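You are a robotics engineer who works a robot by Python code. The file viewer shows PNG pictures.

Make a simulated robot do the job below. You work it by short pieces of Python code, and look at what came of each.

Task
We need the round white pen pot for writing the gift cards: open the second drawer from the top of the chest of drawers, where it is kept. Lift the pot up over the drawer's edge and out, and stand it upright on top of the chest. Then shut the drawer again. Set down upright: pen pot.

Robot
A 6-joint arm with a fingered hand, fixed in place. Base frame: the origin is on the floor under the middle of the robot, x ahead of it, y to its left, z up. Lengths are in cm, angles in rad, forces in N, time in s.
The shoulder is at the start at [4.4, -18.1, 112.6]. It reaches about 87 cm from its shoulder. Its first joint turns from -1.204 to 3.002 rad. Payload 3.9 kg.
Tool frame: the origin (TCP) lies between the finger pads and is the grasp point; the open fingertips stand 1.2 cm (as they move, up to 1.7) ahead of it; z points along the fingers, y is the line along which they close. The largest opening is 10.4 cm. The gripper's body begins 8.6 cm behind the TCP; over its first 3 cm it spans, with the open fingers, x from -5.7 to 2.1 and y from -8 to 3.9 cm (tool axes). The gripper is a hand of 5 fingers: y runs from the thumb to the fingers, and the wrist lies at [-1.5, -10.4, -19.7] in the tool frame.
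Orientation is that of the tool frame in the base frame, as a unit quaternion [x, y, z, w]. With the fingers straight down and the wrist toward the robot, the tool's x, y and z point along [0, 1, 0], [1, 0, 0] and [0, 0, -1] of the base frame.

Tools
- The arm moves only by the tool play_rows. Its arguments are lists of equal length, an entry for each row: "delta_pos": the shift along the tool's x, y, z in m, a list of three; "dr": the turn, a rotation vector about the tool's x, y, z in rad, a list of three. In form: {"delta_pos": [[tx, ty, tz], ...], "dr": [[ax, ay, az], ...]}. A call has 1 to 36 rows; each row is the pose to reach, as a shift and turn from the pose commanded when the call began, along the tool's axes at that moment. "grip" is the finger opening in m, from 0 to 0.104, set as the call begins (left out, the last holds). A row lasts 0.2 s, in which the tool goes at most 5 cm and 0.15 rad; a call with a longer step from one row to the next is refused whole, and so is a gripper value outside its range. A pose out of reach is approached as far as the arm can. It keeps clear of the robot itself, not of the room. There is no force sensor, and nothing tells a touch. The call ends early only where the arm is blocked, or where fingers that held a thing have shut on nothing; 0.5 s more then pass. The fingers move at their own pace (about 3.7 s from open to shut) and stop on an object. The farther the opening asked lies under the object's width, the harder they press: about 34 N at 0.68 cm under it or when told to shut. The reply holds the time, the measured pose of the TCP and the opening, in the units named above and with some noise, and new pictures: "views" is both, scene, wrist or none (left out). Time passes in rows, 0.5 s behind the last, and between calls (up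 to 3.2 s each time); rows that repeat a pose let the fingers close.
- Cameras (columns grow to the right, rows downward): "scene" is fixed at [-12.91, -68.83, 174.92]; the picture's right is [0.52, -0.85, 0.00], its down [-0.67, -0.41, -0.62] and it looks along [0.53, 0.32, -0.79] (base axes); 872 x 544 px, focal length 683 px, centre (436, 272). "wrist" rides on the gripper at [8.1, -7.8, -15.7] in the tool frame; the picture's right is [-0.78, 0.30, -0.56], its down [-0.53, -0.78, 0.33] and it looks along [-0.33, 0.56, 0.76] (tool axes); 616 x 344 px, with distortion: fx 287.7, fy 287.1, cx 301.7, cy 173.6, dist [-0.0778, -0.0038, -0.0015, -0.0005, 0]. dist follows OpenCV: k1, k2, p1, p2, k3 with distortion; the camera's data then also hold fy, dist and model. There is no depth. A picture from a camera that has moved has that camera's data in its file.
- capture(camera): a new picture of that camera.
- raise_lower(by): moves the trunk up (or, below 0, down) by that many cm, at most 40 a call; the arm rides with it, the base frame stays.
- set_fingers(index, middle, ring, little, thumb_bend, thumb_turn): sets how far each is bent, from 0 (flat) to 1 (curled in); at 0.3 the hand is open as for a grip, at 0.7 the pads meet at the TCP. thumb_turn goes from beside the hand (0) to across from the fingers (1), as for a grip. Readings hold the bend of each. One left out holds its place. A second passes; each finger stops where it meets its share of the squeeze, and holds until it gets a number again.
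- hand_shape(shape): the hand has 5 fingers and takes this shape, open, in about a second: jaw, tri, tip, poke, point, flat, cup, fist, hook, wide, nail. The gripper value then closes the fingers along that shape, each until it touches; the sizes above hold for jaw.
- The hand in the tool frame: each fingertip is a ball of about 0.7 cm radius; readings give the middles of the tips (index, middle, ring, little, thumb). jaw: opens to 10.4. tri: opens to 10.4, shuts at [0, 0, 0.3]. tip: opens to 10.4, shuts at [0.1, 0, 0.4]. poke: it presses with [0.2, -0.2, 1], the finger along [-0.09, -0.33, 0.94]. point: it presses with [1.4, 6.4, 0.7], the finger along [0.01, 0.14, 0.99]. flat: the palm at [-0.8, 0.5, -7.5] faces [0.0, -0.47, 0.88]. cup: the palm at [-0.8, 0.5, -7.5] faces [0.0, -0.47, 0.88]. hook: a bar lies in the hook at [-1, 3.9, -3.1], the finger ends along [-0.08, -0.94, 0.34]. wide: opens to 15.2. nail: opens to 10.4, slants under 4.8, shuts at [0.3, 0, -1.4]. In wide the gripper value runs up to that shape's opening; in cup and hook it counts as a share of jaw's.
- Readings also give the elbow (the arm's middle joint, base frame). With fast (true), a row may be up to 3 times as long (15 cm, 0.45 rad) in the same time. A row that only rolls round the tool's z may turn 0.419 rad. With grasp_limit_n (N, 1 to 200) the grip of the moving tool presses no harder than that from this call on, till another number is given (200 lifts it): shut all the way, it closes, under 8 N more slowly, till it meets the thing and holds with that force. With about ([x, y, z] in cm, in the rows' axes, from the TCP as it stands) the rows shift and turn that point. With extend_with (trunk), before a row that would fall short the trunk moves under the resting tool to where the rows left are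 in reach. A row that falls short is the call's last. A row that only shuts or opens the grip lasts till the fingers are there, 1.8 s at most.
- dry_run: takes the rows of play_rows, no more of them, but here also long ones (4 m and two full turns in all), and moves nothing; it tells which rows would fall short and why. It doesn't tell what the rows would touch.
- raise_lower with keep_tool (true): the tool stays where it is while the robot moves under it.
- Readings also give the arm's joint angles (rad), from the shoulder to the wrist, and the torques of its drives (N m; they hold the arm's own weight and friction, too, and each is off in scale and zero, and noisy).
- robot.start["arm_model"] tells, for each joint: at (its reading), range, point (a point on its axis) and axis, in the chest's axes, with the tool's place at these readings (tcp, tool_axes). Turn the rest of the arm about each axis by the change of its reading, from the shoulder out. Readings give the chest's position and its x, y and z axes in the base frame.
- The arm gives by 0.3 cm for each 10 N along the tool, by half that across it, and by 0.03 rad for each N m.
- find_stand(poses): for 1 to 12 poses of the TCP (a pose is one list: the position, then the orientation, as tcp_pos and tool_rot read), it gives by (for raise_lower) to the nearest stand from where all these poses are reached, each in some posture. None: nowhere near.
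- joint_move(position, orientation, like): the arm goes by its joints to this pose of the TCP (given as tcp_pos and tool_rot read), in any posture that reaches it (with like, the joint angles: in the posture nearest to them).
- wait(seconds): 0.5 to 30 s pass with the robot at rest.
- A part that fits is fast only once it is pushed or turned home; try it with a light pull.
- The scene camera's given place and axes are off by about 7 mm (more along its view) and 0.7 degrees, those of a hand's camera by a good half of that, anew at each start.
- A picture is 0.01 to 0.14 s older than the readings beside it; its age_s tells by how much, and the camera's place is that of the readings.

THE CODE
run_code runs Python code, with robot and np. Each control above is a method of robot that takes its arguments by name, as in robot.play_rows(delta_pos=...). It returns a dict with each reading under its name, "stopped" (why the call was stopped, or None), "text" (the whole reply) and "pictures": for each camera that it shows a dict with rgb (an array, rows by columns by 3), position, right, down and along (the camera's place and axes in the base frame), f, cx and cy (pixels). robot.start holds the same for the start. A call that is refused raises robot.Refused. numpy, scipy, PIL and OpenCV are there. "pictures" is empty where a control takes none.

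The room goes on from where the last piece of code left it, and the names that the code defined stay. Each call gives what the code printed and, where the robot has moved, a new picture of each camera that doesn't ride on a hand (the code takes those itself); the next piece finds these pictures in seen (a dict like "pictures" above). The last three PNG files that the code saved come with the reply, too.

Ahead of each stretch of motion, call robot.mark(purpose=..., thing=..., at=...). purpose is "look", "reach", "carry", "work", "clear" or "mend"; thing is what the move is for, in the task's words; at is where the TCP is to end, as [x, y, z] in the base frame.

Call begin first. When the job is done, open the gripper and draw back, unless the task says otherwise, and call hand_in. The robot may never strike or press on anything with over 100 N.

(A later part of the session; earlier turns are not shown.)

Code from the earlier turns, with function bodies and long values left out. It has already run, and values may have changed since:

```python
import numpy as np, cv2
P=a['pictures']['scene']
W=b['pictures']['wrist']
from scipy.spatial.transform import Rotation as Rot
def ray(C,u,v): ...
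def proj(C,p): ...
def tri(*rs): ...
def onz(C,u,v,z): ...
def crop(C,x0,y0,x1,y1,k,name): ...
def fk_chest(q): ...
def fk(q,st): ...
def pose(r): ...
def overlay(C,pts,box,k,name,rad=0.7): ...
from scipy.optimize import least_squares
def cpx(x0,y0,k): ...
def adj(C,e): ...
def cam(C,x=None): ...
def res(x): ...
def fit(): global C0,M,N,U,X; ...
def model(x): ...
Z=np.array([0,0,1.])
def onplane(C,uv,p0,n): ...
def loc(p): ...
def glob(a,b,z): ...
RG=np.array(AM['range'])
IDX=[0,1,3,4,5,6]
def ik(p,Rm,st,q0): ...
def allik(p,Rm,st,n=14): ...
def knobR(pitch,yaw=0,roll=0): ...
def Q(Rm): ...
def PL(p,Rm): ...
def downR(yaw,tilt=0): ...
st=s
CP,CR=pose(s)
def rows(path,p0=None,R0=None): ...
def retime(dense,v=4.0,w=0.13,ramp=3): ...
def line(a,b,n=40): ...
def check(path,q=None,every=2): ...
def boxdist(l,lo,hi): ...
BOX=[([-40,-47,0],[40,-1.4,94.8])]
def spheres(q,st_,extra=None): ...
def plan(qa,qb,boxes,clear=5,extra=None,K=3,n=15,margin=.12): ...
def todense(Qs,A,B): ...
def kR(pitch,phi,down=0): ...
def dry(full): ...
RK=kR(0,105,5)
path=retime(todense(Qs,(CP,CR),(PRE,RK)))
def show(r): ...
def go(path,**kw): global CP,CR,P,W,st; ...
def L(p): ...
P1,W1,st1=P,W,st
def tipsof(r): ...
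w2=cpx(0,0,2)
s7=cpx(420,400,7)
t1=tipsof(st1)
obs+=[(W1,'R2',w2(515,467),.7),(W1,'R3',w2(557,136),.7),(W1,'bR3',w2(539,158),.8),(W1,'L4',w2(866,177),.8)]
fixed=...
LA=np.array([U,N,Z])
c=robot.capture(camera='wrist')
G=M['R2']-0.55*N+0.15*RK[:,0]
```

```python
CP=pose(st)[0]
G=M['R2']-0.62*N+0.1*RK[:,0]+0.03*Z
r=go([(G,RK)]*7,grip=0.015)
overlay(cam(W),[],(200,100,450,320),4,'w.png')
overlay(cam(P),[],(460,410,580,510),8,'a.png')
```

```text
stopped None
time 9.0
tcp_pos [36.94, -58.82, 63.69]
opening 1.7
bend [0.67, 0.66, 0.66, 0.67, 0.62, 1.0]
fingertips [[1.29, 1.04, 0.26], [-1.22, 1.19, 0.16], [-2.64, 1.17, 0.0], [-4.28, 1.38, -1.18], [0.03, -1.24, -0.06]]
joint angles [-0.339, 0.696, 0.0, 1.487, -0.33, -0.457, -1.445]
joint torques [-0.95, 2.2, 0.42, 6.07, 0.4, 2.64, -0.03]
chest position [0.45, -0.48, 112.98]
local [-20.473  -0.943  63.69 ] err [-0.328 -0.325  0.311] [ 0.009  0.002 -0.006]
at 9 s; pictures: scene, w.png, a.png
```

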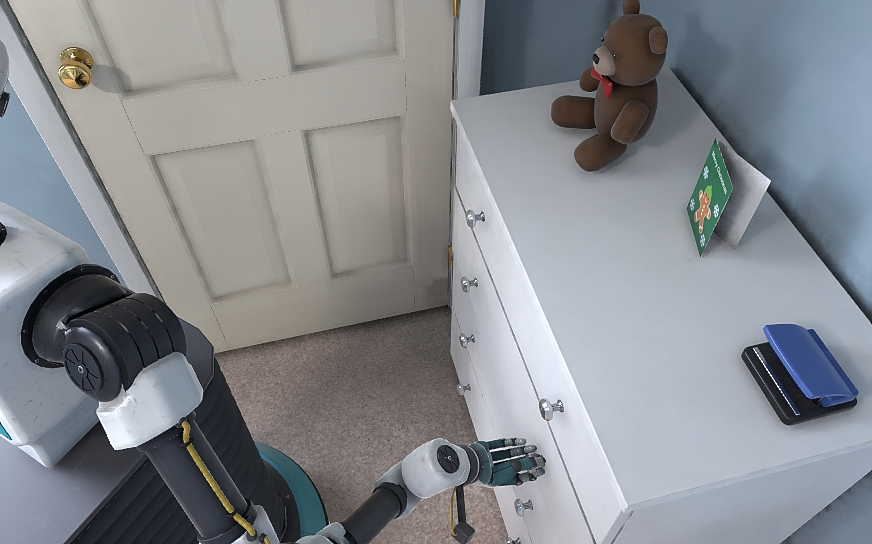

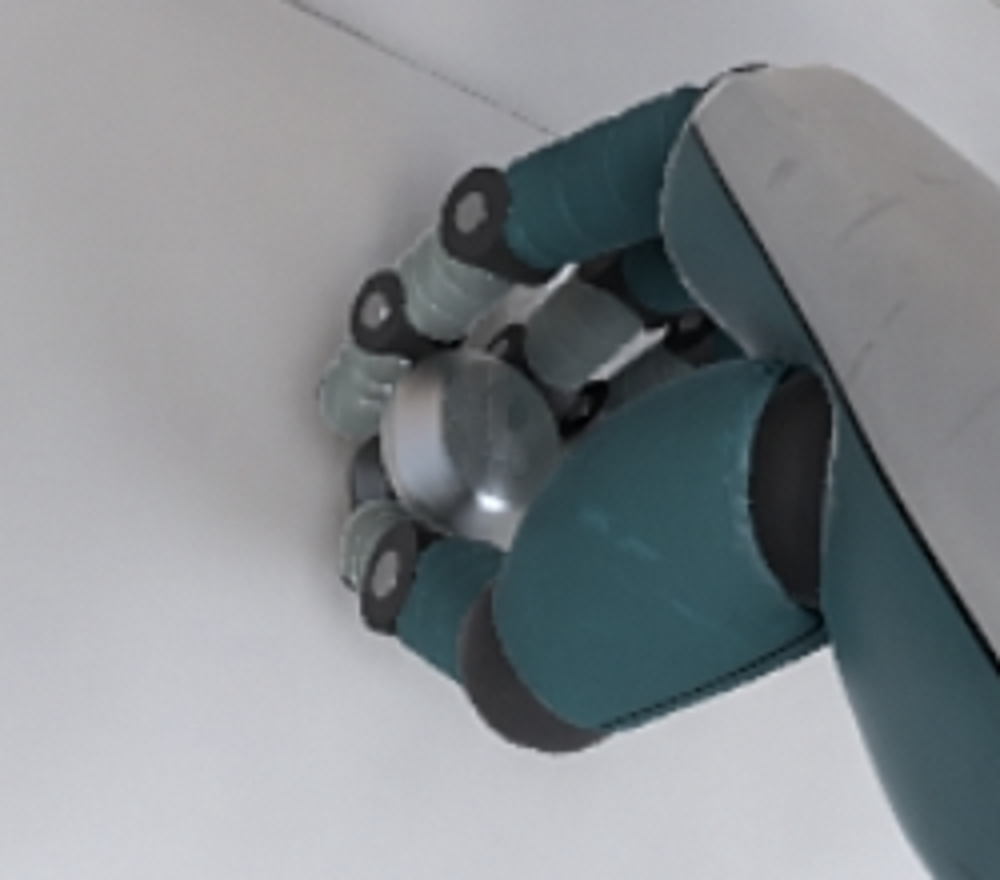

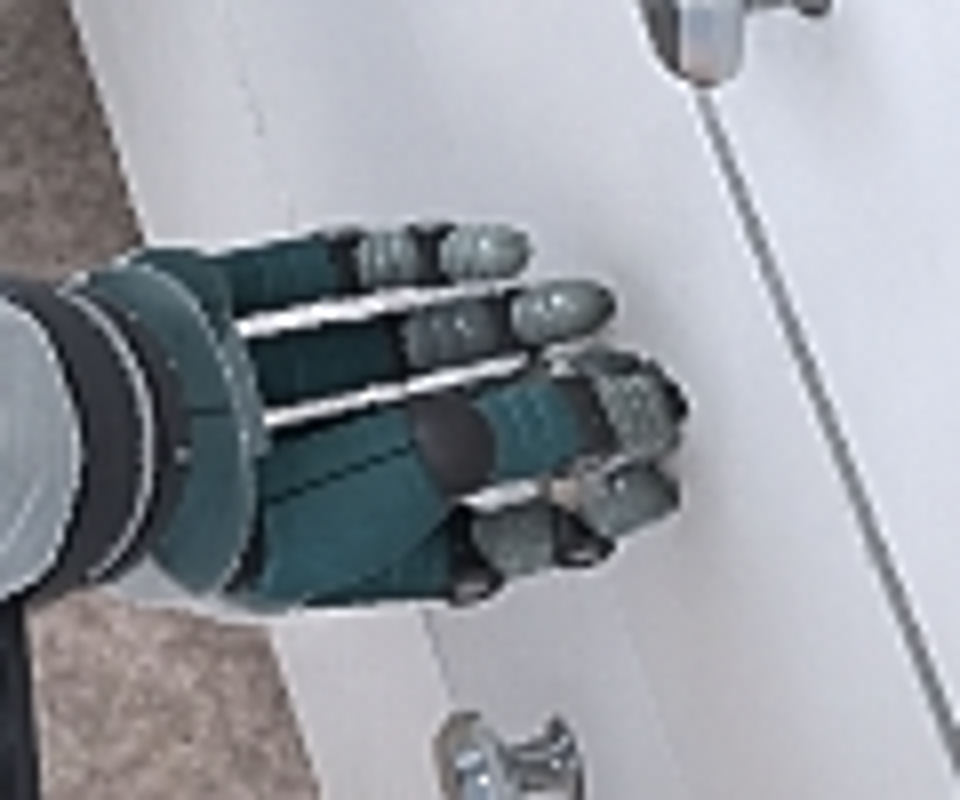

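```python
G2=G-0.25*U+0.25*Z
robot.mark(purpose='work',thing='second drawer',at=L(G2+24*N))
d=line((CP,CR),(G2+2*N,RK),10)+line((G2+2*N,RK),(G2+24*N,RK))[1:]
r=go(retime(d,v=2.0,ramp=4))
overlay(cam(W),[],(0,0,616,344),2,'w.png')
overlay(cam(P),[],(280,160,640,544),3,'a.png')
```

```text
stopped None
time 12.7
tcp_pos [19.65, -41.87, 63.53]
opening 1.88
bend [0.64, 0.64, 0.66, 0.67, 0.62, 1.0]
fingertips [[0.74, 1.5, 0.37], [-1.12, 1.48, 0.26], [-2.64, 1.17, 0.0], [-4.28, 1.38, -1.18], [-0.2, -1.19, -0.04]]
joint angles [-0.853, 0.379, 0.0, 1.866, -1.065, -0.557, -0.99]
joint torques [-5.01, 1.38, 0.33, 5.89, -0.85, 1.93, -0.07]
chest position [0.24, -0.33, 113.0]
local [-20.717  23.268  63.53 ] err [-0.322 -0.114 -0.099] [ 0.009  0.005 -0.006]
at 13 s; pictures: scene, w.png, a.png
```

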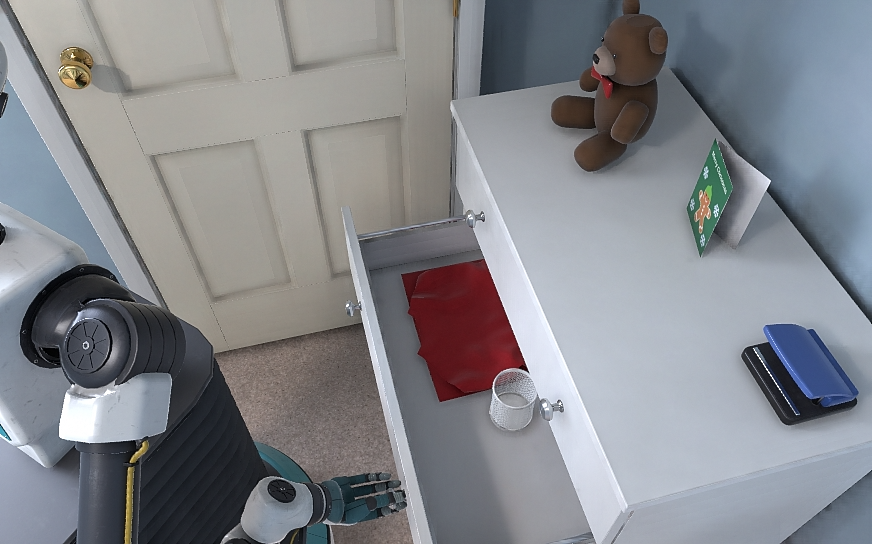

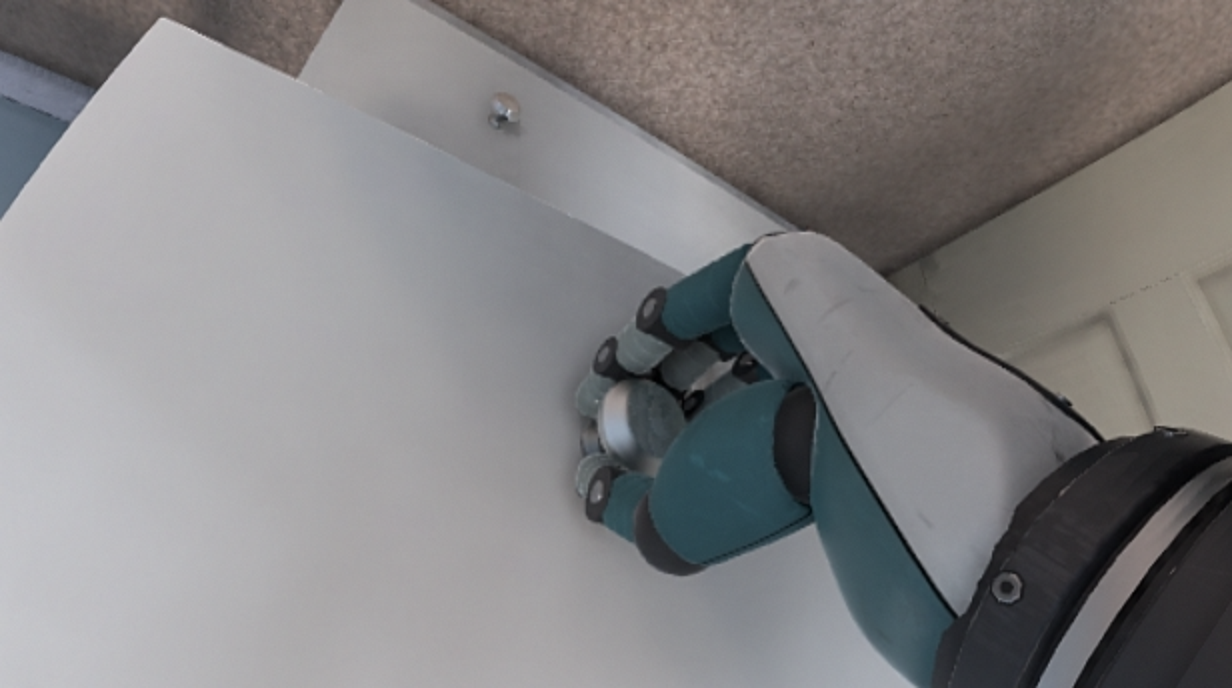

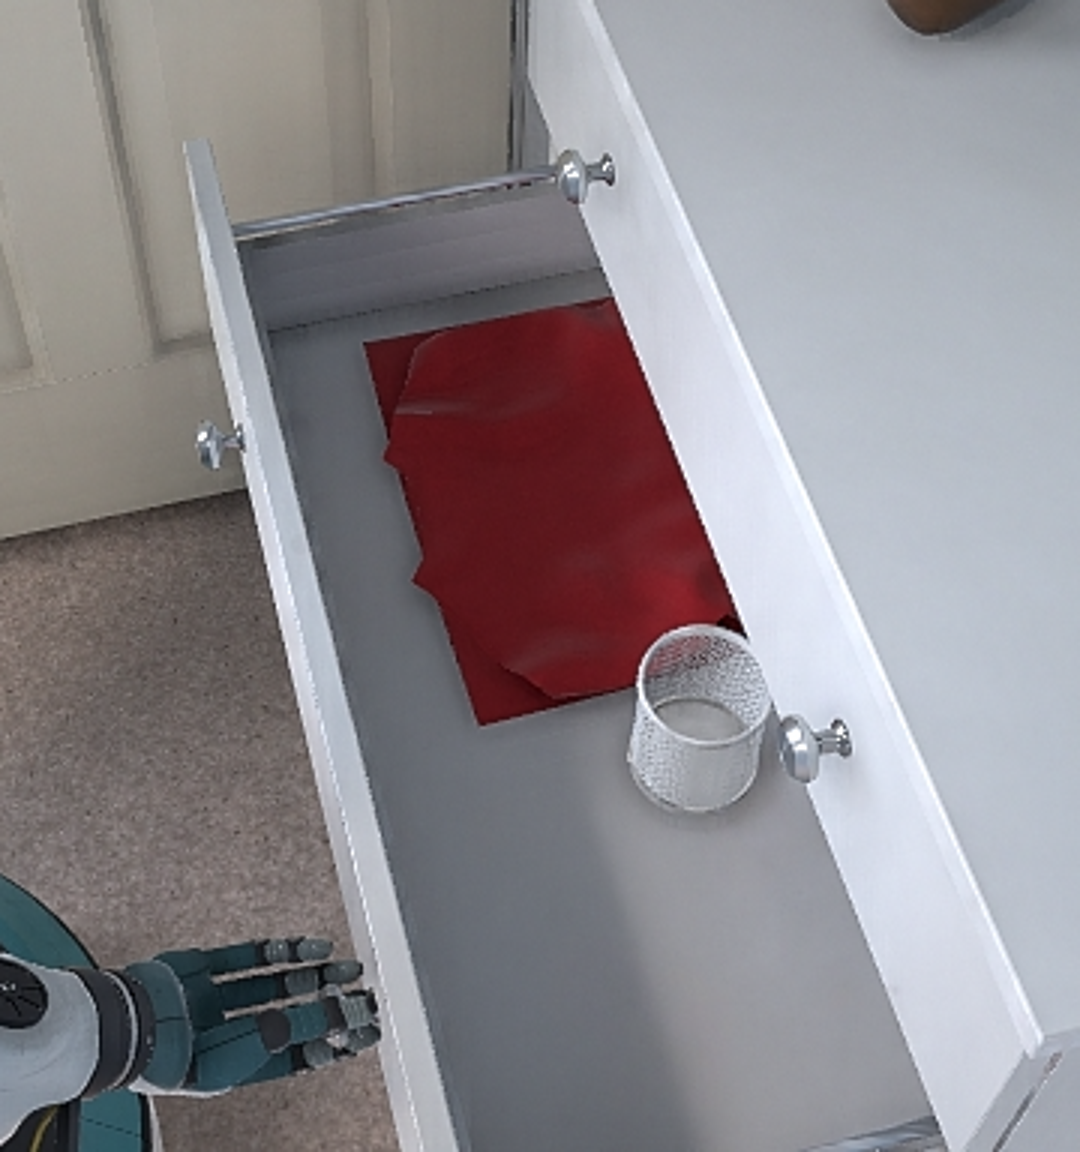

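```python
P2=P;s3=cpx(280,160,3)
print('knob',loc(onz(cam(P),*s3(209,446),63.4)))
print('front top',loc(onz(cam(P),*s3(184,144),74)),loc(onz(cam(P),*s3(208,140),74)))
for z in(55,56,57): print(z,'floor far edge',loc(onz(cam(P),*s3(272,332),z)),loc(onz(cam(P),*s3(595,268),z)),'pot bottom',loc(onz(cam(P),*s3(694,754),z)))
for z in(64,65,66,67): print(z,'rim',loc(onz(cam(P),*s3(705,685),z)))
for z in(66,68,70): print(z,'rail',loc(onz(cam(P),*s3(400,202),z)),loc(onz(cam(P),*s3(900,1131),z)))
crop(P,480,360,550,440,14,'a.png')
```

```text
knob [19.898 24.607 63.4  ]
front top [37.677 22.206 74.   ] [37.647 20.548 74.   ]
55 floor far edge [35.313 17.945 55.   ] [35.389 -7.465 55.   ] pot bottom [-5.914 -1.829 55.   ]
56 floor far edge [34.504 18.027 56.   ] [34.579 -7.171 56.   ] pot bottom [-6.382 -1.582 56.   ]
57 floor far edge [33.694 18.11  57.   ] [33.769 -6.877 57.   ] pot bottom [-6.849 -1.335 57.   ]
64 rim [-5.852 -1.728 64.   ]
65 rim [-6.357 -1.462 65.   ]
66 rim [-6.863 -1.195 66.   ]
67 rim [-7.368 -0.929 67.   ]
66 rail [35.967  7.612 66.   ] [-34.351  -2.696  66.   ]
68 rail [34.173  7.984 68.   ] [-34.859  -2.136  68.   ]
70 rail [32.379  8.355 70.   ] [-35.368  -1.576  70.   ]
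at 13 s; pictures: a.png
```

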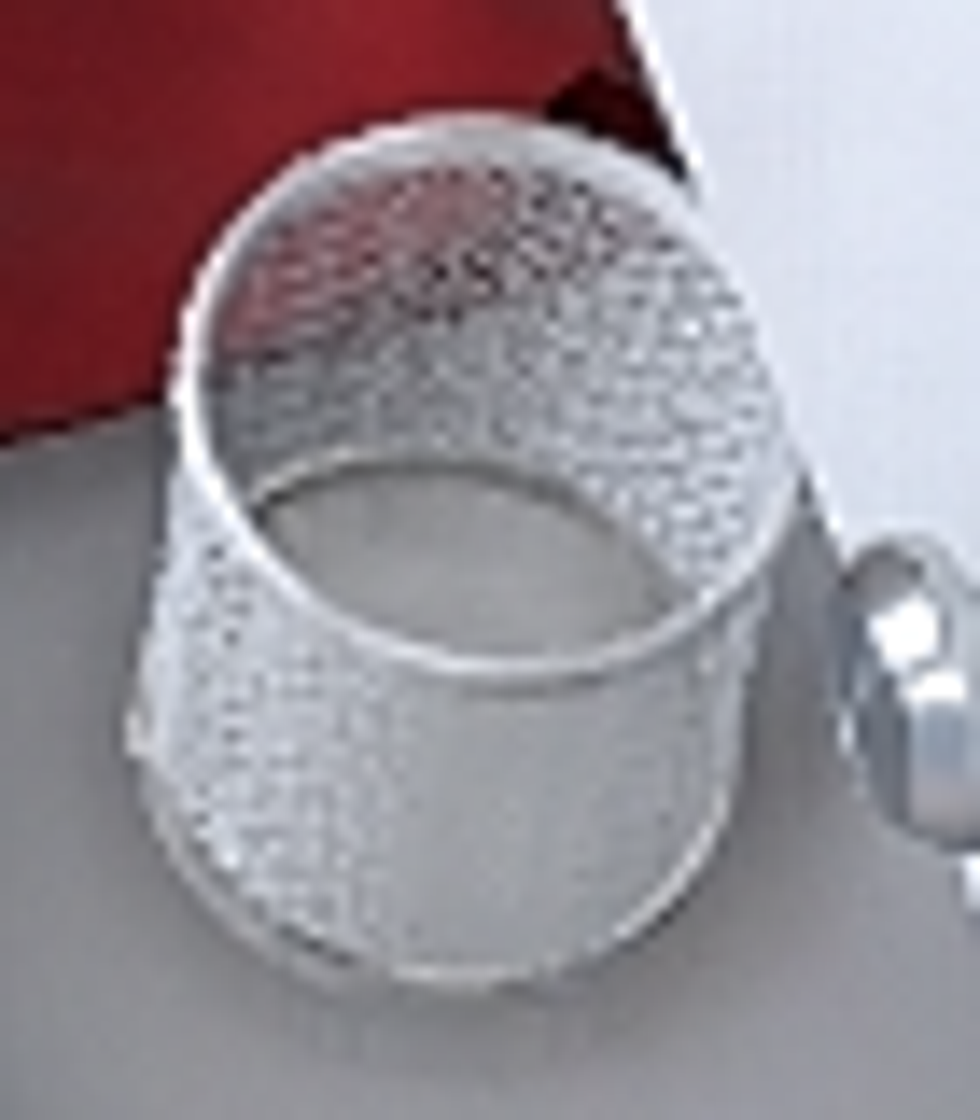

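```python
T=CP+7.5*N-0.15*U
robot.mark(purpose='work',thing='second drawer',at=L(T))
r=go(retime(line((CP,CR),(T,RK)),v=1.3,ramp=3))
overlay(cam(W),[],(0,0,616,344),2,'w.png')
overlay(cam(P),[M['L2']+32.1*N],(240,160,600,544),3,'a.png')
```

```text
stopped None
time 14.8
tcp_pos [14.3, -36.59, 63.64]
opening 1.87
bend [0.64, 0.64, 0.66, 0.67, 0.62, 1.0]
fingertips [[0.74, 1.5, 0.37], [-1.12, 1.56, 0.34], [-2.64, 1.17, 0.0], [-4.28, 1.38, -1.18], [-0.2, -1.19, -0.04]]
joint angles [-0.972, 0.215, 0.0, 1.878, -1.379, -0.506, -0.819]
joint torques [-6.28, 1.04, 0.4, 5.26, -0.8, 1.53, 0.02]
chest position [0.22, -0.29, 113.0]
local [-20.768  30.785  63.64 ] err [-0.223 -0.097  0.011] [ 0.01   0.004 -0.008]
at 15 s; pictures: scene, w.png, a.png
```

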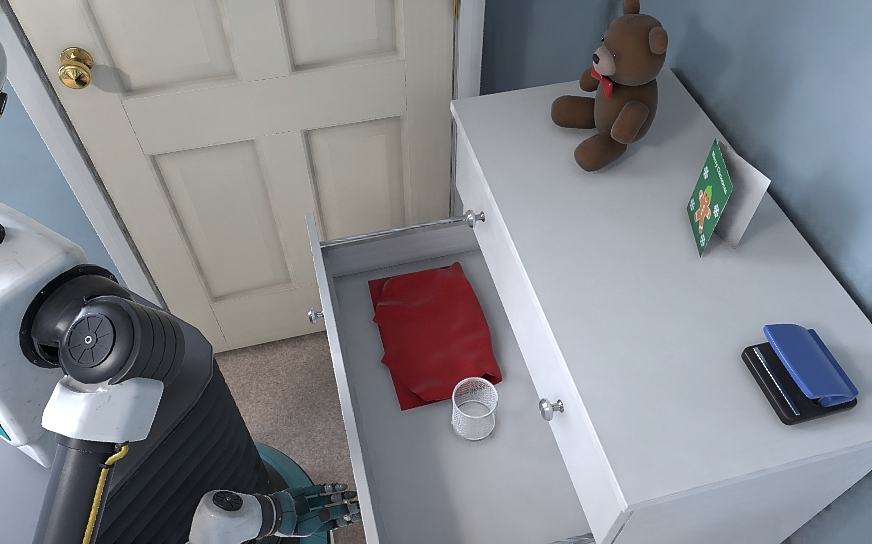

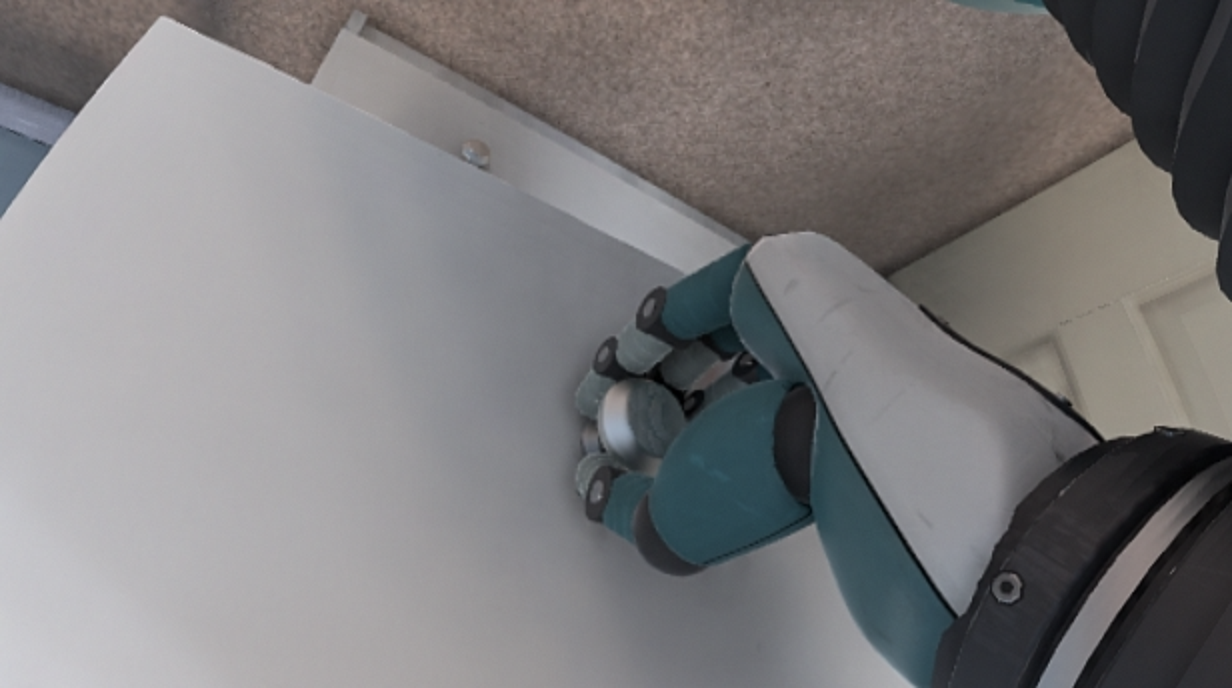

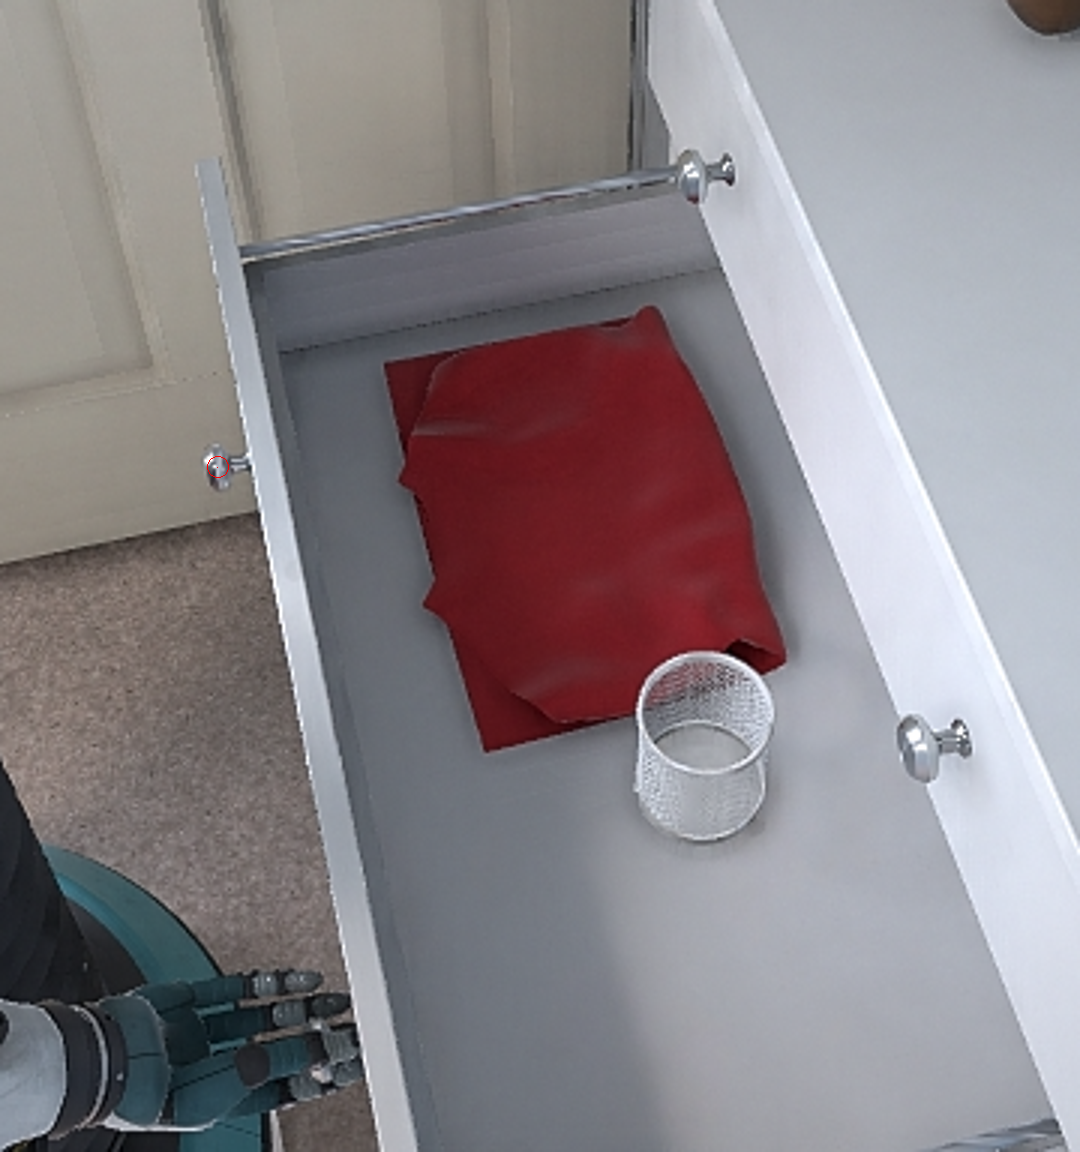

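```python
P3=P;s14=cpx(480,360,14)
rim=[s14(*a) for a in [(178,390),(215,255),(320,155),(470,110),(620,140),(770,545),(690,630),(520,680),(350,640),(225,535)]]
bot=[s14(*a) for a in [(128,735),(165,855),(290,965),(450,992),(600,950),(700,865),(738,770)]]
def circ_fit(C,uvs,z):
    p=np.array([loc(onz(C,*uv,z))[:2] for uv in uvs])
    o=least_squares(lambda x:np.linalg.norm(p-x[:2],axis=1)-x[2],[*p.mean(0),4]);return o.x
for z in(64,65,66): print(z,circ_fit(cam(P2),rim,z))
for z in(55,56,57): print(z,circ_fit(cam(P2),bot,z))
def ring(c,r,n=24): return [c+r*(np.cos(t)*U+np.sin(t)*N) for t in np.linspace(0,2*np.pi,n,endpoint=False)]
overlay(cam(P),ring(glob(-6.3,6.05,65),4.15)+ring(glob(-6.3,6.05,56),4.15),(440,365,510,445),12,'a.png',rad=.08)
for nm,uv in dict(foot=(590,168),foot2=(555,120),card1=(701,256),card2=(687,210),punch1=(742,356),punch2=(786,424)).items(): print(nm,loc(onz(cam(P),*uv,95)))
def raised(h):
    d=dict(st);d['chest position']=np.array(st['chest position'])+[0,0,h];return d
for h in(0,8,14):
  print('h',h)
  for yaw in(-45,-30):
    for nm,p in dict(pot=glob(-6.3,6,62),up=glob(-6.3,9,85),over=glob(-6.3,5,105),top=glob(-6.3,-12,101),topup=glob(-6.3,-12,110),push0=glob(-10,38,68),push1=glob(-10,4,68)).items():
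        q,e=ik(p,downR(yaw),raised(h),[0.3,.6,0,1.8,0,-1.4,.6]);print(yaw,nm,q[IDX].round(2),round(e,1))
```

```text
64 [-5.776 -1.822  4.18 ]
65 [-6.282 -1.555  4.143]
66 [-6.788 -1.288  4.105]
55 [-5.751 -1.711  4.275]
56 [-6.22  -1.465  4.24 ]
57 [-6.688 -1.219  4.204]
foot [ 15.745 -19.603  95.   ]
foot2 [ 29.324 -18.329  95.   ]
card1 [ -6.894 -28.543  95.   ]
card2 [  2.545 -31.063  95.   ]
punch1 [-24.576 -25.326  95.   ]
punch2 [-35.104 -25.506  95.   ]
h 0
-45 pot [-0.01  0.45  1.68 -0.07 -1.12  0.96] 0.0
-45 up [-0.13  1.21  2.34  0.49 -1.57  1.48] 0.4
-45 over [ 0.62  1.23  2.24  0.91 -2.01  1.19] 0.6
-45 top [ 1.05  0.71  1.39  0.22 -1.78  0.44] 0.0
-45 topup [ 1.35  0.63  1.23  0.06 -1.88  0.29] 0.0
-45 push0 [-0.82 -0.4   2.42 -0.59 -0.88  0.63] 1.1
-45 push1 [-0.11  0.72  1.84  0.14 -1.19  1.08] 0.0
-30 pot [-0.07  0.54  1.71  0.11 -0.98  0.74] 0.0
-30 up [-0.15  1.25  2.31  0.53 -1.41  1.28] 2.5
-30 over [ 0.54  1.42  2.2   1.11 -1.73  1.04] 1.1
-30 top [ 1.01  0.79  1.42  0.46 -1.73  0.27] 0.0
-30 topup [ 1.34  0.7   1.25  0.28 -1.87  0.11] 0.0
-30 push0 [-0.87 -0.35  2.47 -0.39 -0.83  0.34] 0.0
-30 push1 [-0.2   0.85  1.85  0.3  -0.99  0.92] 0.0
h 8
-45 pot [ 0.05  0.34  1.37 -0.19 -0.86  0.98] 0.0
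-45 up [-0.09  0.76  2.18  0.16 -1.54  1.14] 0.0
-45 over [ 0.29  1.31  2.27  0.82 -1.76  1.33] 0.6
-45 top [ 0.82  0.73  1.44  0.28 -1.63  0.55] 0.0
-45 topup [ 1.08  0.7   1.38  0.2  -1.8   0.43] 0.0
-45 push0 [-0.77 -0.29  2.11 -0.75 -0.72  0.96] 0.0
-45 push1 [-0.04  0.53  1.58 -0.   -0.99  0.99] 0.0
-30 pot [ 0.01  0.41  1.4   0.02 -0.75  0.67] 0.0
-30 up [-0.34  1.16  2.21  0.35 -1.17  1.28] 0.0
-30 over [ 0.29  1.36  2.22  0.92 -1.6   1.1 ] 2.5
-30 top [ 0.78  0.83  1.47  0.52 -1.55  0.36] 0.0
-30 topup [ 1.05  0.78  1.41  0.44 -1.75  0.25] 0.0
-30 push0 [-0.81 -0.2   2.15 -0.54 -0.64  0.67] 0.0
-30 push1 [-0.09  0.61  1.6   0.19 -0.84  0.74] 0.0
h 14
-45 pot [ 0.14  0.29  1.06 -0.3  -0.64  1.05] 0.0
-45 up [-0.1   0.58  2.03  0.02 -1.4   1.04] 0.0
-45 over [ 0.09  1.29  2.25  0.69 -1.62  1.38] 0.6
-45 top [ 0.7   0.72  1.42  0.28 -1.5   0.6 ] 0.0
-45 topup [ 0.9   0.73  1.43  0.27 -1.69  0.51] 0.0
-45 push0 [-0.7  -0.19  1.86 -0.88 -0.64  1.23] 0.0
-45 push1 [ 0.03  0.44  1.33 -0.09 -0.81  0.97] 0.0
-30 pot [ 0.11  0.33  1.1  -0.05 -0.54  0.66] 0.0
-30 up [-0.2   0.76  2.06  0.2  -1.2   0.94] 0.0
-30 over [ 0.09  1.33  2.22  0.77 -1.46  1.16] 2.6
-30 top [ 0.65  0.81  1.45  0.51 -1.41  0.39] 0.0
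-30 topup [ 0.86  0.82  1.46  0.51 -1.62  0.33] 0.0
-30 push0 [-0.74 -0.12  1.89 -0.69 -0.51  0.93] 0.0
-30 push1 [-0.01  0.5   1.36  0.13 -0.69  0.65] 0.0
at 15 s; pictures: a.png
```

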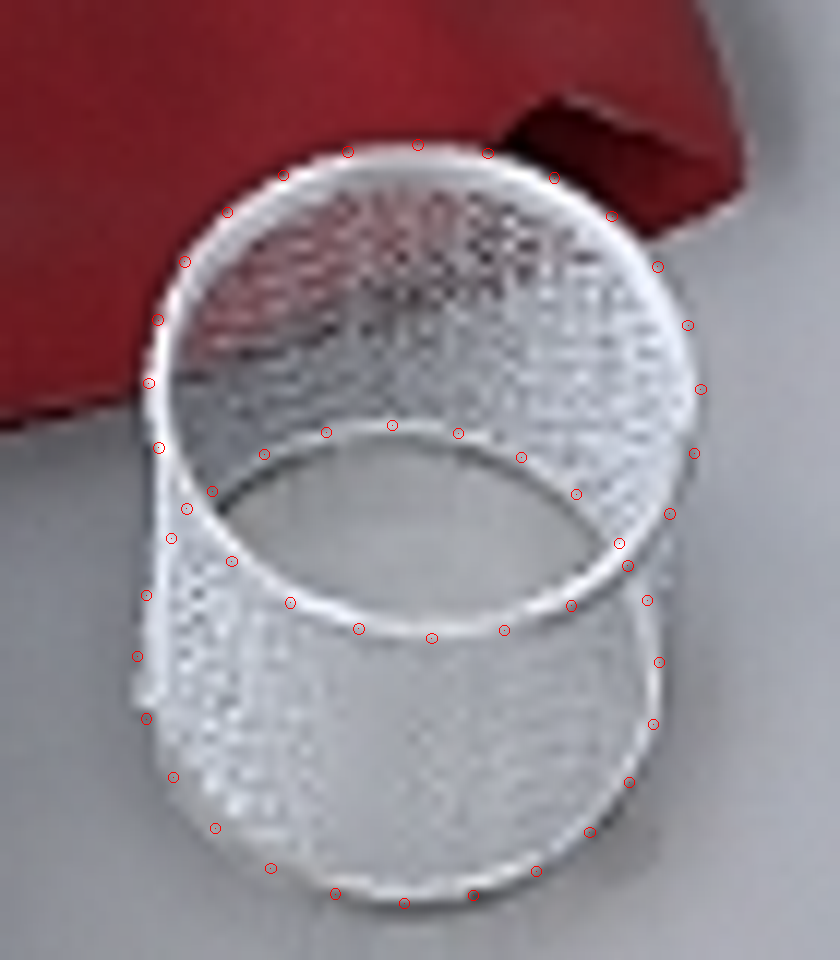

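```python
path=[(CP+N*d,RK) for d in (0,0.1,0.3,0.55,0.8,1.2,2.0,3.1,4.0,4.5)]
print(dry(path))
robot.mark(purpose='clear',thing='knob of the second drawer',at=L(path[-1][0]))
r=go(path,grip=0.104)
overlay(cam(W),[M['R2']+32.1*N],(0,0,616,344),2,'w.png')
overlay(cam(P),[M['L2']+32.1*N],(140,260,520,544),3,'a.png')
print([loc(t) for t in tipsof(st)])
```

```text
every row is in reach
stopped None
time 18.3
tcp_pos [11.04, -33.0, 63.47]
opening 9.7
bend [0.31, 0.3, 0.3, 0.31, 0.34, 0.97]
fingertips [[0.58, 5.74, 0.27], [-1.14, 5.9, 0.44], [-2.8, 6.07, 0.02], [-4.34, 5.57, -1.94], [-0.03, -5.84, 0.22]]
joint angles [-1.045, 0.127, 0.0, 1.873, -1.609, -0.475, -0.649]
joint torques [-7.9, 1.24, 0.44, 4.19, -0.16, -0.36, -0.07]
chest position [0.32, -0.18, 112.94]
local [-20.536  35.628  63.47 ] err [ 0.01   0.246 -0.159] [0.001 0.002 0.   ]
[array([-19.61 ,  35.855,  57.774]), array([-17.907,  35.662,  58.048]), array([-16.26 ,  36.059,  58.349]), array([-14.904,  37.936,  59.398]), array([-22.018,  34.917,  69.078])]
at 18 s; pictures: scene, w.png, a.png
```

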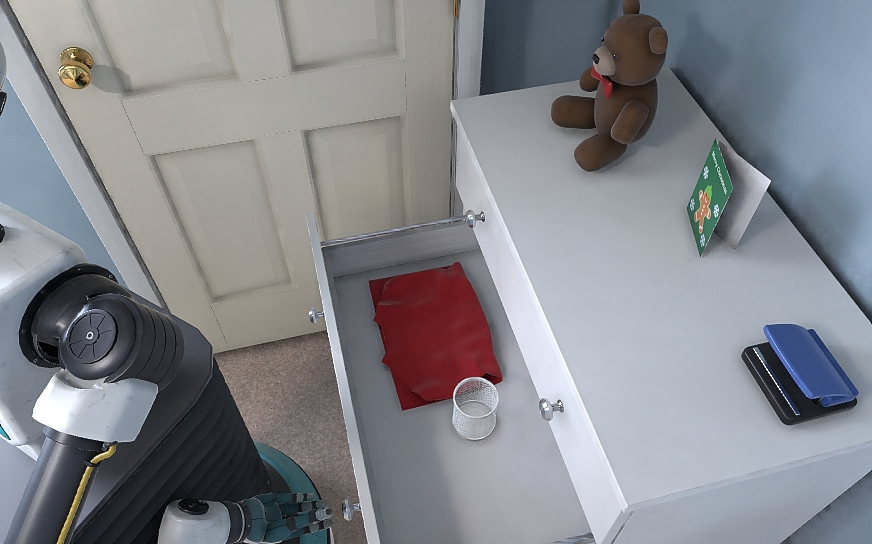

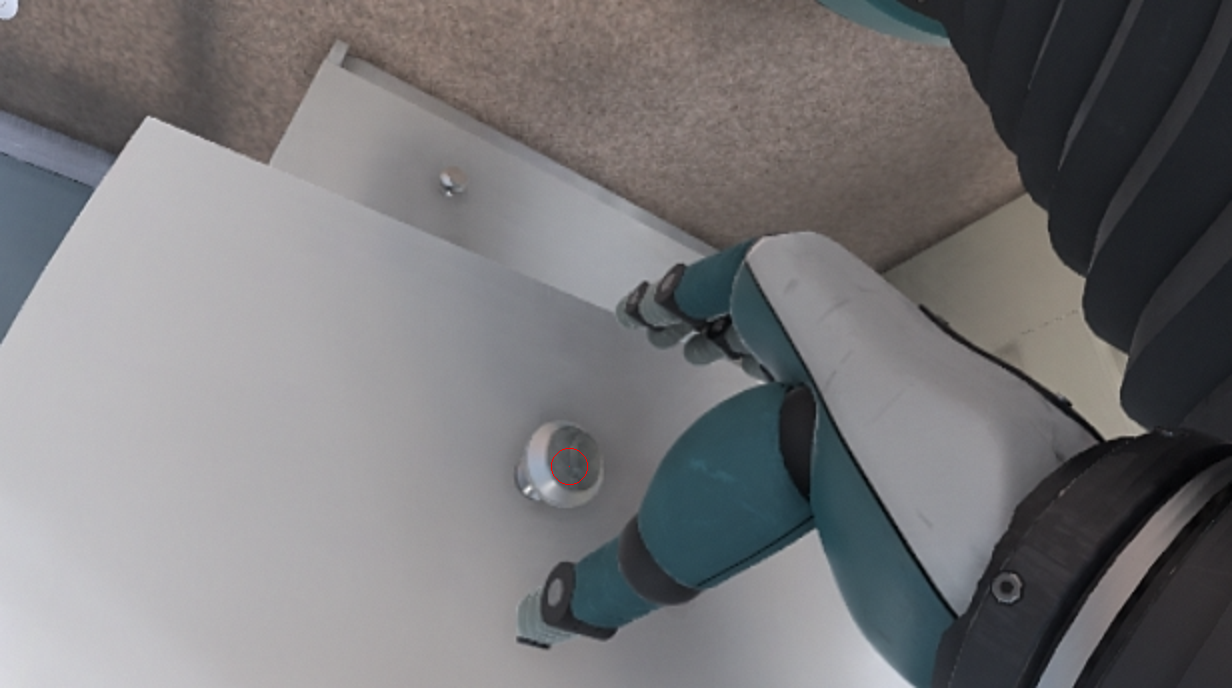

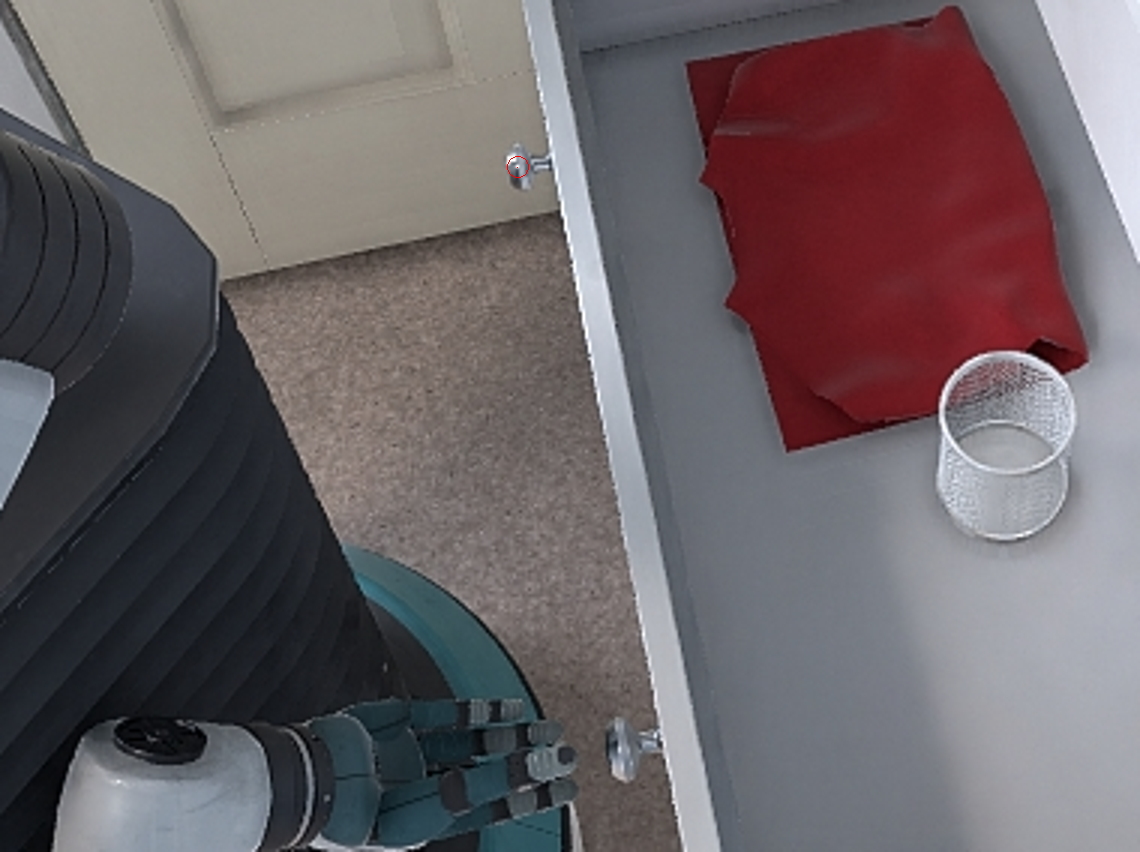

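```python
POT=glob(-6.3,5.85,65)
robot.mark(purpose='reach',thing='pen pot',at=L(POT-2.7*Z))
st=robot.raise_lower(by=14);CP,CR=pose(st);show(st);print(st['chest axes'],st['trunk travel left (down, up)'])
```

```text
stopped None
time 20.7
tcp_pos [11.19, -33.09, 77.54]
opening 9.7
bend [0.31, 0.3, 0.3, 0.31, 0.34, 0.97]
fingertips [[0.58, 5.74, 0.27], [-1.14, 5.9, 0.44], [-2.8, 6.07, 0.02], [-4.34, 5.57, -1.94], [-0.03, -5.84, 0.22]]
joint angles [-1.072, 0.093, 0.0, 1.866, -1.492, -0.456, -0.817]
joint torques [-7.66, 0.57, 0.44, 4.89, -0.25, -0.3, -0.08]
chest position [-2.65, -0.25, 127.05]
local [-20.493  35.459  77.54 ] err [0. 0. 0.] [0. 0. 0.]
[[0.9998, 0.0, -0.0176], [0.0, 1.0, 0.0023], [0.0176, -0.0023, 0.9998]] [-37.5, 8.2]
at 21 s; pictures: scene
```

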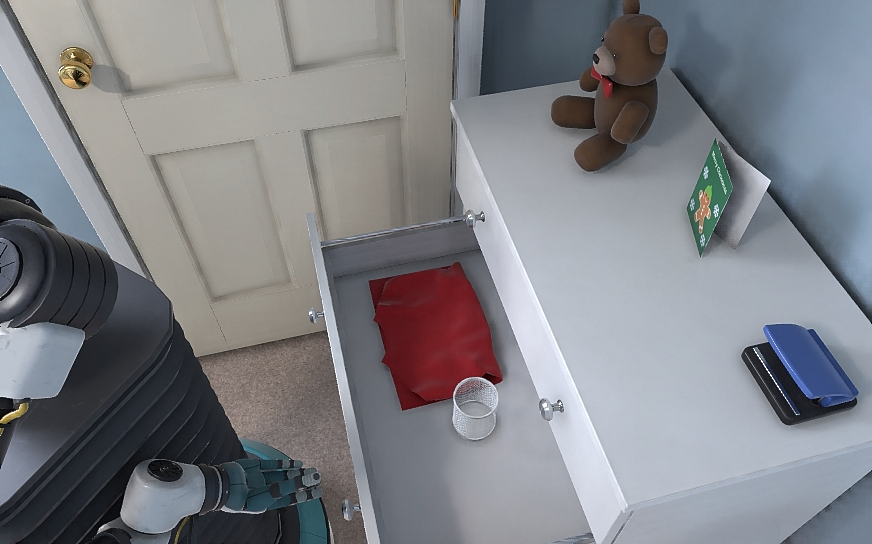

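```python
DRW=([-38,27.8,53],[38,29.8,74.2]);KN1=([-22,-2.4,81],[-18,1,85]);KN2=([-22,29.7,61.4],[-18,33,65.4]);POTB=([-10.5,1.7,55],[-2.1,10,65.2])
RP=downR(-50)
GP=POT-2.0*Z+0.4*RP[:,0]
PREP=GP+8.5*Z+2.5*N
qg,e=ik(GP,RP,st,[0.14,0.29,0,1.06,-0.3,-0.64,1.05]);print(qg,e)
qp,e=ik(PREP,RP,st,qg);print(qp,e)
print(np.c_[spheres(qg,st)[2],spheres(qg,st)[3]])
Qs=plan(st['joint angles'],qp,BOX+[DRW,POTB],clear=4,margin=.1,n=21,K=4)
path=retime(todense(Qs,(CP,CR),(PREP,RP)));print(len(path));check(path)
print(dry(path+[(GP,RP)]))
```

```text
[ 0.155  0.256  0.     0.934 -0.374 -0.683  1.137] 3.2093475254326175e-13
[-0.022  0.298  0.     1.454 -0.247 -1.026  1.033] 1.5874081253631192e-11
[[ -5.817  -0.115  62.7     1.   ]
 [ -9.213   0.081  63.      1.   ]
 [-10.681   0.511  64.9     1.   ]
 [ -5.379  11.792  62.8     1.   ]
 [ -7.57    3.953  71.      4.3  ]
 [ -7.048   9.931  74.      4.5  ]
 [  2.847  12.881  78.7     3.5  ]
 [ -6.49   16.306  82.7     6.5  ]
 [-17.561  42.001  95.823   7.   ]
 [-14.057  35.546  88.826   6.   ]
 [-10.276  25.949  85.775   5.   ]]
min clearance [np.float64(2.8), np.float64(3.8), np.float64(5.0)]
26
0 tcp [-20.  35.  78.] q [-1.07  0.09  1.87 -1.49 -0.46 -0.79] e 0.0 elb [-39.  71. 109.] wr [-21.  54.  90.] cam [-30.  51.  84.]
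2 tcp [-18.  35.  80.] q [-1.05  0.01  1.94 -1.47 -0.46 -0.73] e 0.0 elb [-37.  72. 109.] wr [-19.  54.  91.] cam [-27.  52.  85.]
4 tcp [-17.  34.  82.] q [-1.02 -0.07  2.02 -1.43 -0.47 -0.63] e 0.0 elb [-34.  74. 108.] wr [-17.  53.  93.] cam [-23.  52.  85.]
6 tcp [-16.  32.  83.] q [-0.96 -0.09  2.06 -1.36 -0.51 -0.5 ] e 0.0 elb [-33.  73. 106.] wr [-15.  52.  94.] cam [-20.  51.  85.]
8 tcp [-16.  30.  83.] q [-0.87 -0.05  2.04 -1.25 -0.58 -0.35] e 0.0 elb [-32.  71. 104.] wr [-14.  49.  94.] cam [-17.  49.  84.]
10 tcp [-15.  26.  81.] q [-0.75  0.02  1.99 -1.12 -0.67 -0.18] e 0.0 elb [-32.  67. 101.] wr [-13.  45.  93.] cam [-14.  46.  83.]
12 tcp [-14.  23.  79.] q [-0.62  0.07  1.92 -0.99 -0.75 -0.01] e 0.0 elb [-31.  64.  99.] wr [-11.  41.  93.] cam [-10.  42.  82.]
14 tcp [-13.  20.  77.] q [-0.5   0.11  1.86 -0.88 -0.83  0.16] e 0.0 elb [-29.  60.  97.] wr [-10.  37.  92.] cam [-6. 38. 82.]
16 tcp [-11.  18.  76.] q [-0.39  0.14  1.79 -0.76 -0.9   0.34] e 0.0 elb [-27.  57.  96.] wr [-8. 33. 92.] cam [-3. 34. 83.]
18 tcp [-10.  15.  74.] q [-0.29  0.19  1.71 -0.63 -0.95  0.52] e 0.0 elb [-26.  54.  95.] wr [-8. 29. 92.] cam [-0. 29. 84.]
20 tcp [-9. 13. 73.] q [-0.19  0.23  1.63 -0.49 -0.99  0.71] e 0.0 elb [-25.  50.  95.] wr [-7. 26. 91.] cam [ 1. 25. 85.]
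22 tcp [-7. 10. 72.] q [-0.1   0.27  1.53 -0.36 -1.01  0.89] e 0.0 elb [-24.  47.  95.] wr [-7. 22. 91.] cam [ 2. 20. 86.]
24 tcp [-6.  9. 72.] q [-0.03  0.29  1.46 -0.26 -1.02  1.01] e 0.0 elb [-23.  45.  95.] wr [-7. 19. 91.] cam [ 3. 16. 87.]
25 tcp [-6.  8. 72.] q [-0.02  0.3   1.45 -0.25 -1.03  1.03] e 0.0 elb [-22.  45.  95.] wr [-6. 19. 91.] cam [ 3. 15. 87.]
would fall short: row 5, 6, 7, 8, 9, 10, 11, 12, 13, 14, 15, 16, 17, 18, 19, 20, 21, 22, 23, 24, 25, 26, 27 (row 5: the arm would meet the robot's body; short by 1.5 cm and 0.14 rad; another posture of the arm reaches the last pose; with extend_with the robot looks for a place from which the rows are in reach)
at 23 s; pictures: scene
```

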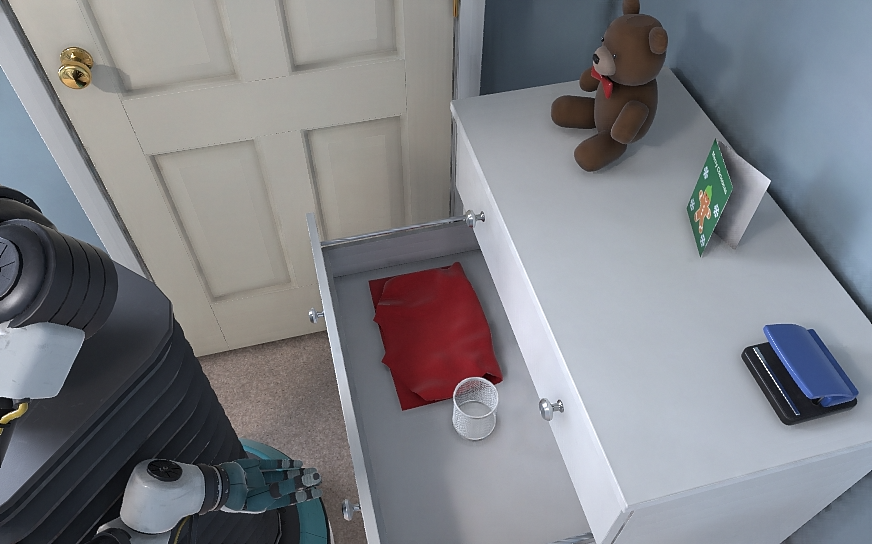

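```python
TRK=([-25,-14,20],[16,14,112])
def plan(qa,qb,boxes,clear=5,extra=None,K=4,n=21,margin=.12,x0=None):
    qa=np.array(qa);qb=np.array(qb);T=np.linspace(0,1,n);cl=np.broadcast_to(clear,len(boxes))
    def qs(x,T):
        Qs=qa+np.outer(T,qb-qa);Qs[:,IDX]+=np.sin(np.pi*np.outer(T,np.arange(1,K+1)))@x.reshape(K,6);return Qs
    def f(x):
        Qs=qs(x,T);S_=[spheres(q,st,extra) for q in Qs];r=[]
        r+=list(np.diff([a[0] for a in S_],axis=0).ravel()/4)
        r+=[Rot.from_matrix(a[1].T@b[1]).magnitude()/.13 for a,b in zip(S_[:-1],S_[1:])]
        r+=list(np.diff(Qs,axis=0).ravel()/.2)
        for a in S_[1:-1]:
            for (lo,hi),c in zip(boxes,cl): r+=list(np.maximum(0,c-(boxdist(a[2],lo,hi)-a[3]))*1.5)
            r+=list(np.maximum(0,.5-(boxdist(a[2]@LA+C0,*TRK)-a[3]))*1.5)
        r+=list((np.maximum(0,Qs[1:-1]-(RG[:,1]-margin))+np.maximum(0,RG[:,0]+margin-Qs[1:-1]))[:,IDX].ravel()*60)
        return np.array(r)
    o=least_squares(f,np.zeros(K*6) if x0 is None else x0,max_nfev=25)
    Qs=qs(o.x,np.linspace(0,1,80))
    print('min clearance',[round(float(min((boxdist(a[2],lo,hi)-a[3]).min() for a in [spheres(q,st,extra) for q in Qs])),1) for lo,hi in boxes])
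    return Qs
Qs=plan(st['joint angles'],qp,BOX+[DRW,POTB],clear=4,margin=.08)
path=retime(todense(Qs,(CP,CR),(PREP,RP)));print(len(path));check(path)
print(dry(path+[(GP,RP)]))
```

```text
min clearance [2.8, 3.8, 5.0]
27
0 tcp [-20.  35.  78.] q [-1.07  0.11  1.87 -1.48 -0.45 -0.79] e 0.0 elb [-39.  70. 109.] wr [-22.  54.  90.] cam [-30.  51.  84.]
2 tcp [-19.  35.  79.] q [-1.07  0.11  1.93 -1.42 -0.4  -0.68] e 0.0 elb [-39.  70. 109.] wr [-21.  53.  91.] cam [-29.  50.  84.]
4 tcp [-17.  34.  81.] q [-1.07  0.12  2.01 -1.35 -0.36 -0.54] e 0.0 elb [-39.  70. 109.] wr [-20.  52.  93.] cam [-26.  50.  85.]
6 tcp [-16.  32.  82.] q [-1.05  0.12  2.07 -1.27 -0.36 -0.38] e 0.0 elb [-39.  70. 109.] wr [-20.  51.  95.] cam [-24.  50.  85.]
8 tcp [-15.  31.  82.] q [-0.99  0.12  2.08 -1.19 -0.42 -0.24] e 0.0 elb [-38.  69. 107.] wr [-18.  49.  95.] cam [-21.  49.  85.]
10 tcp [-15.  28.  81.] q [-0.89  0.13  2.05 -1.09 -0.51 -0.1 ] e 0.0 elb [-37.  67. 105.] wr [-17.  46.  94.] cam [-17.  47.  84.]
12 tcp [-14.  25.  80.] q [-0.76  0.15  1.99 -0.98 -0.6   0.04] e 0.0 elb [-35.  64. 102.] wr [-15.  43.  93.] cam [-14.  44.  83.]
14 tcp [-13.  22.  78.] q [-0.62  0.17  1.91 -0.86 -0.69  0.18] e 0.0 elb [-33.  61.  99.] wr [-13.  39.  92.] cam [-9. 40. 82.]
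16 tcp [-12.  18.  77.] q [-0.49  0.2   1.84 -0.75 -0.77  0.33] e 0.0 elb [-31.  58.  97.] wr [-11.  35.  92.] cam [-6. 36. 83.]
18 tcp [-10.  16.  75.] q [-0.37  0.22  1.76 -0.64 -0.84  0.49] e 0.0 elb [-29.  55.  96.] wr [-10.  31.  92.] cam [-3. 32. 84.]
20 tcp [-9. 14. 74.] q [-0.27  0.24  1.68 -0.53 -0.91  0.66] e 0.0 elb [-27.  52.  95.] wr [-9. 28. 91.] cam [-0. 27. 84.]
22 tcp [-8. 12. 72.] q [-0.17  0.26  1.59 -0.42 -0.97  0.82] e 0.0 elb [-25.  49.  95.] wr [-8. 24. 91.] cam [ 1. 23. 85.]
24 tcp [-7.  9. 72.] q [-0.07  0.29  1.5  -0.3  -1.01  0.97] e 0.0 elb [-23.  46.  95.] wr [-7. 20. 91.] cam [ 3. 18. 87.]
26 tcp [-6.  8. 72.] q [-0.02  0.3   1.45 -0.25 -1.03  1.03] e 0.0 elb [-22.  45.  95.] wr [-6. 19. 91.] cam [ 3. 15. 87.]
every row is in reach
at 25 s; pictures: scene
```

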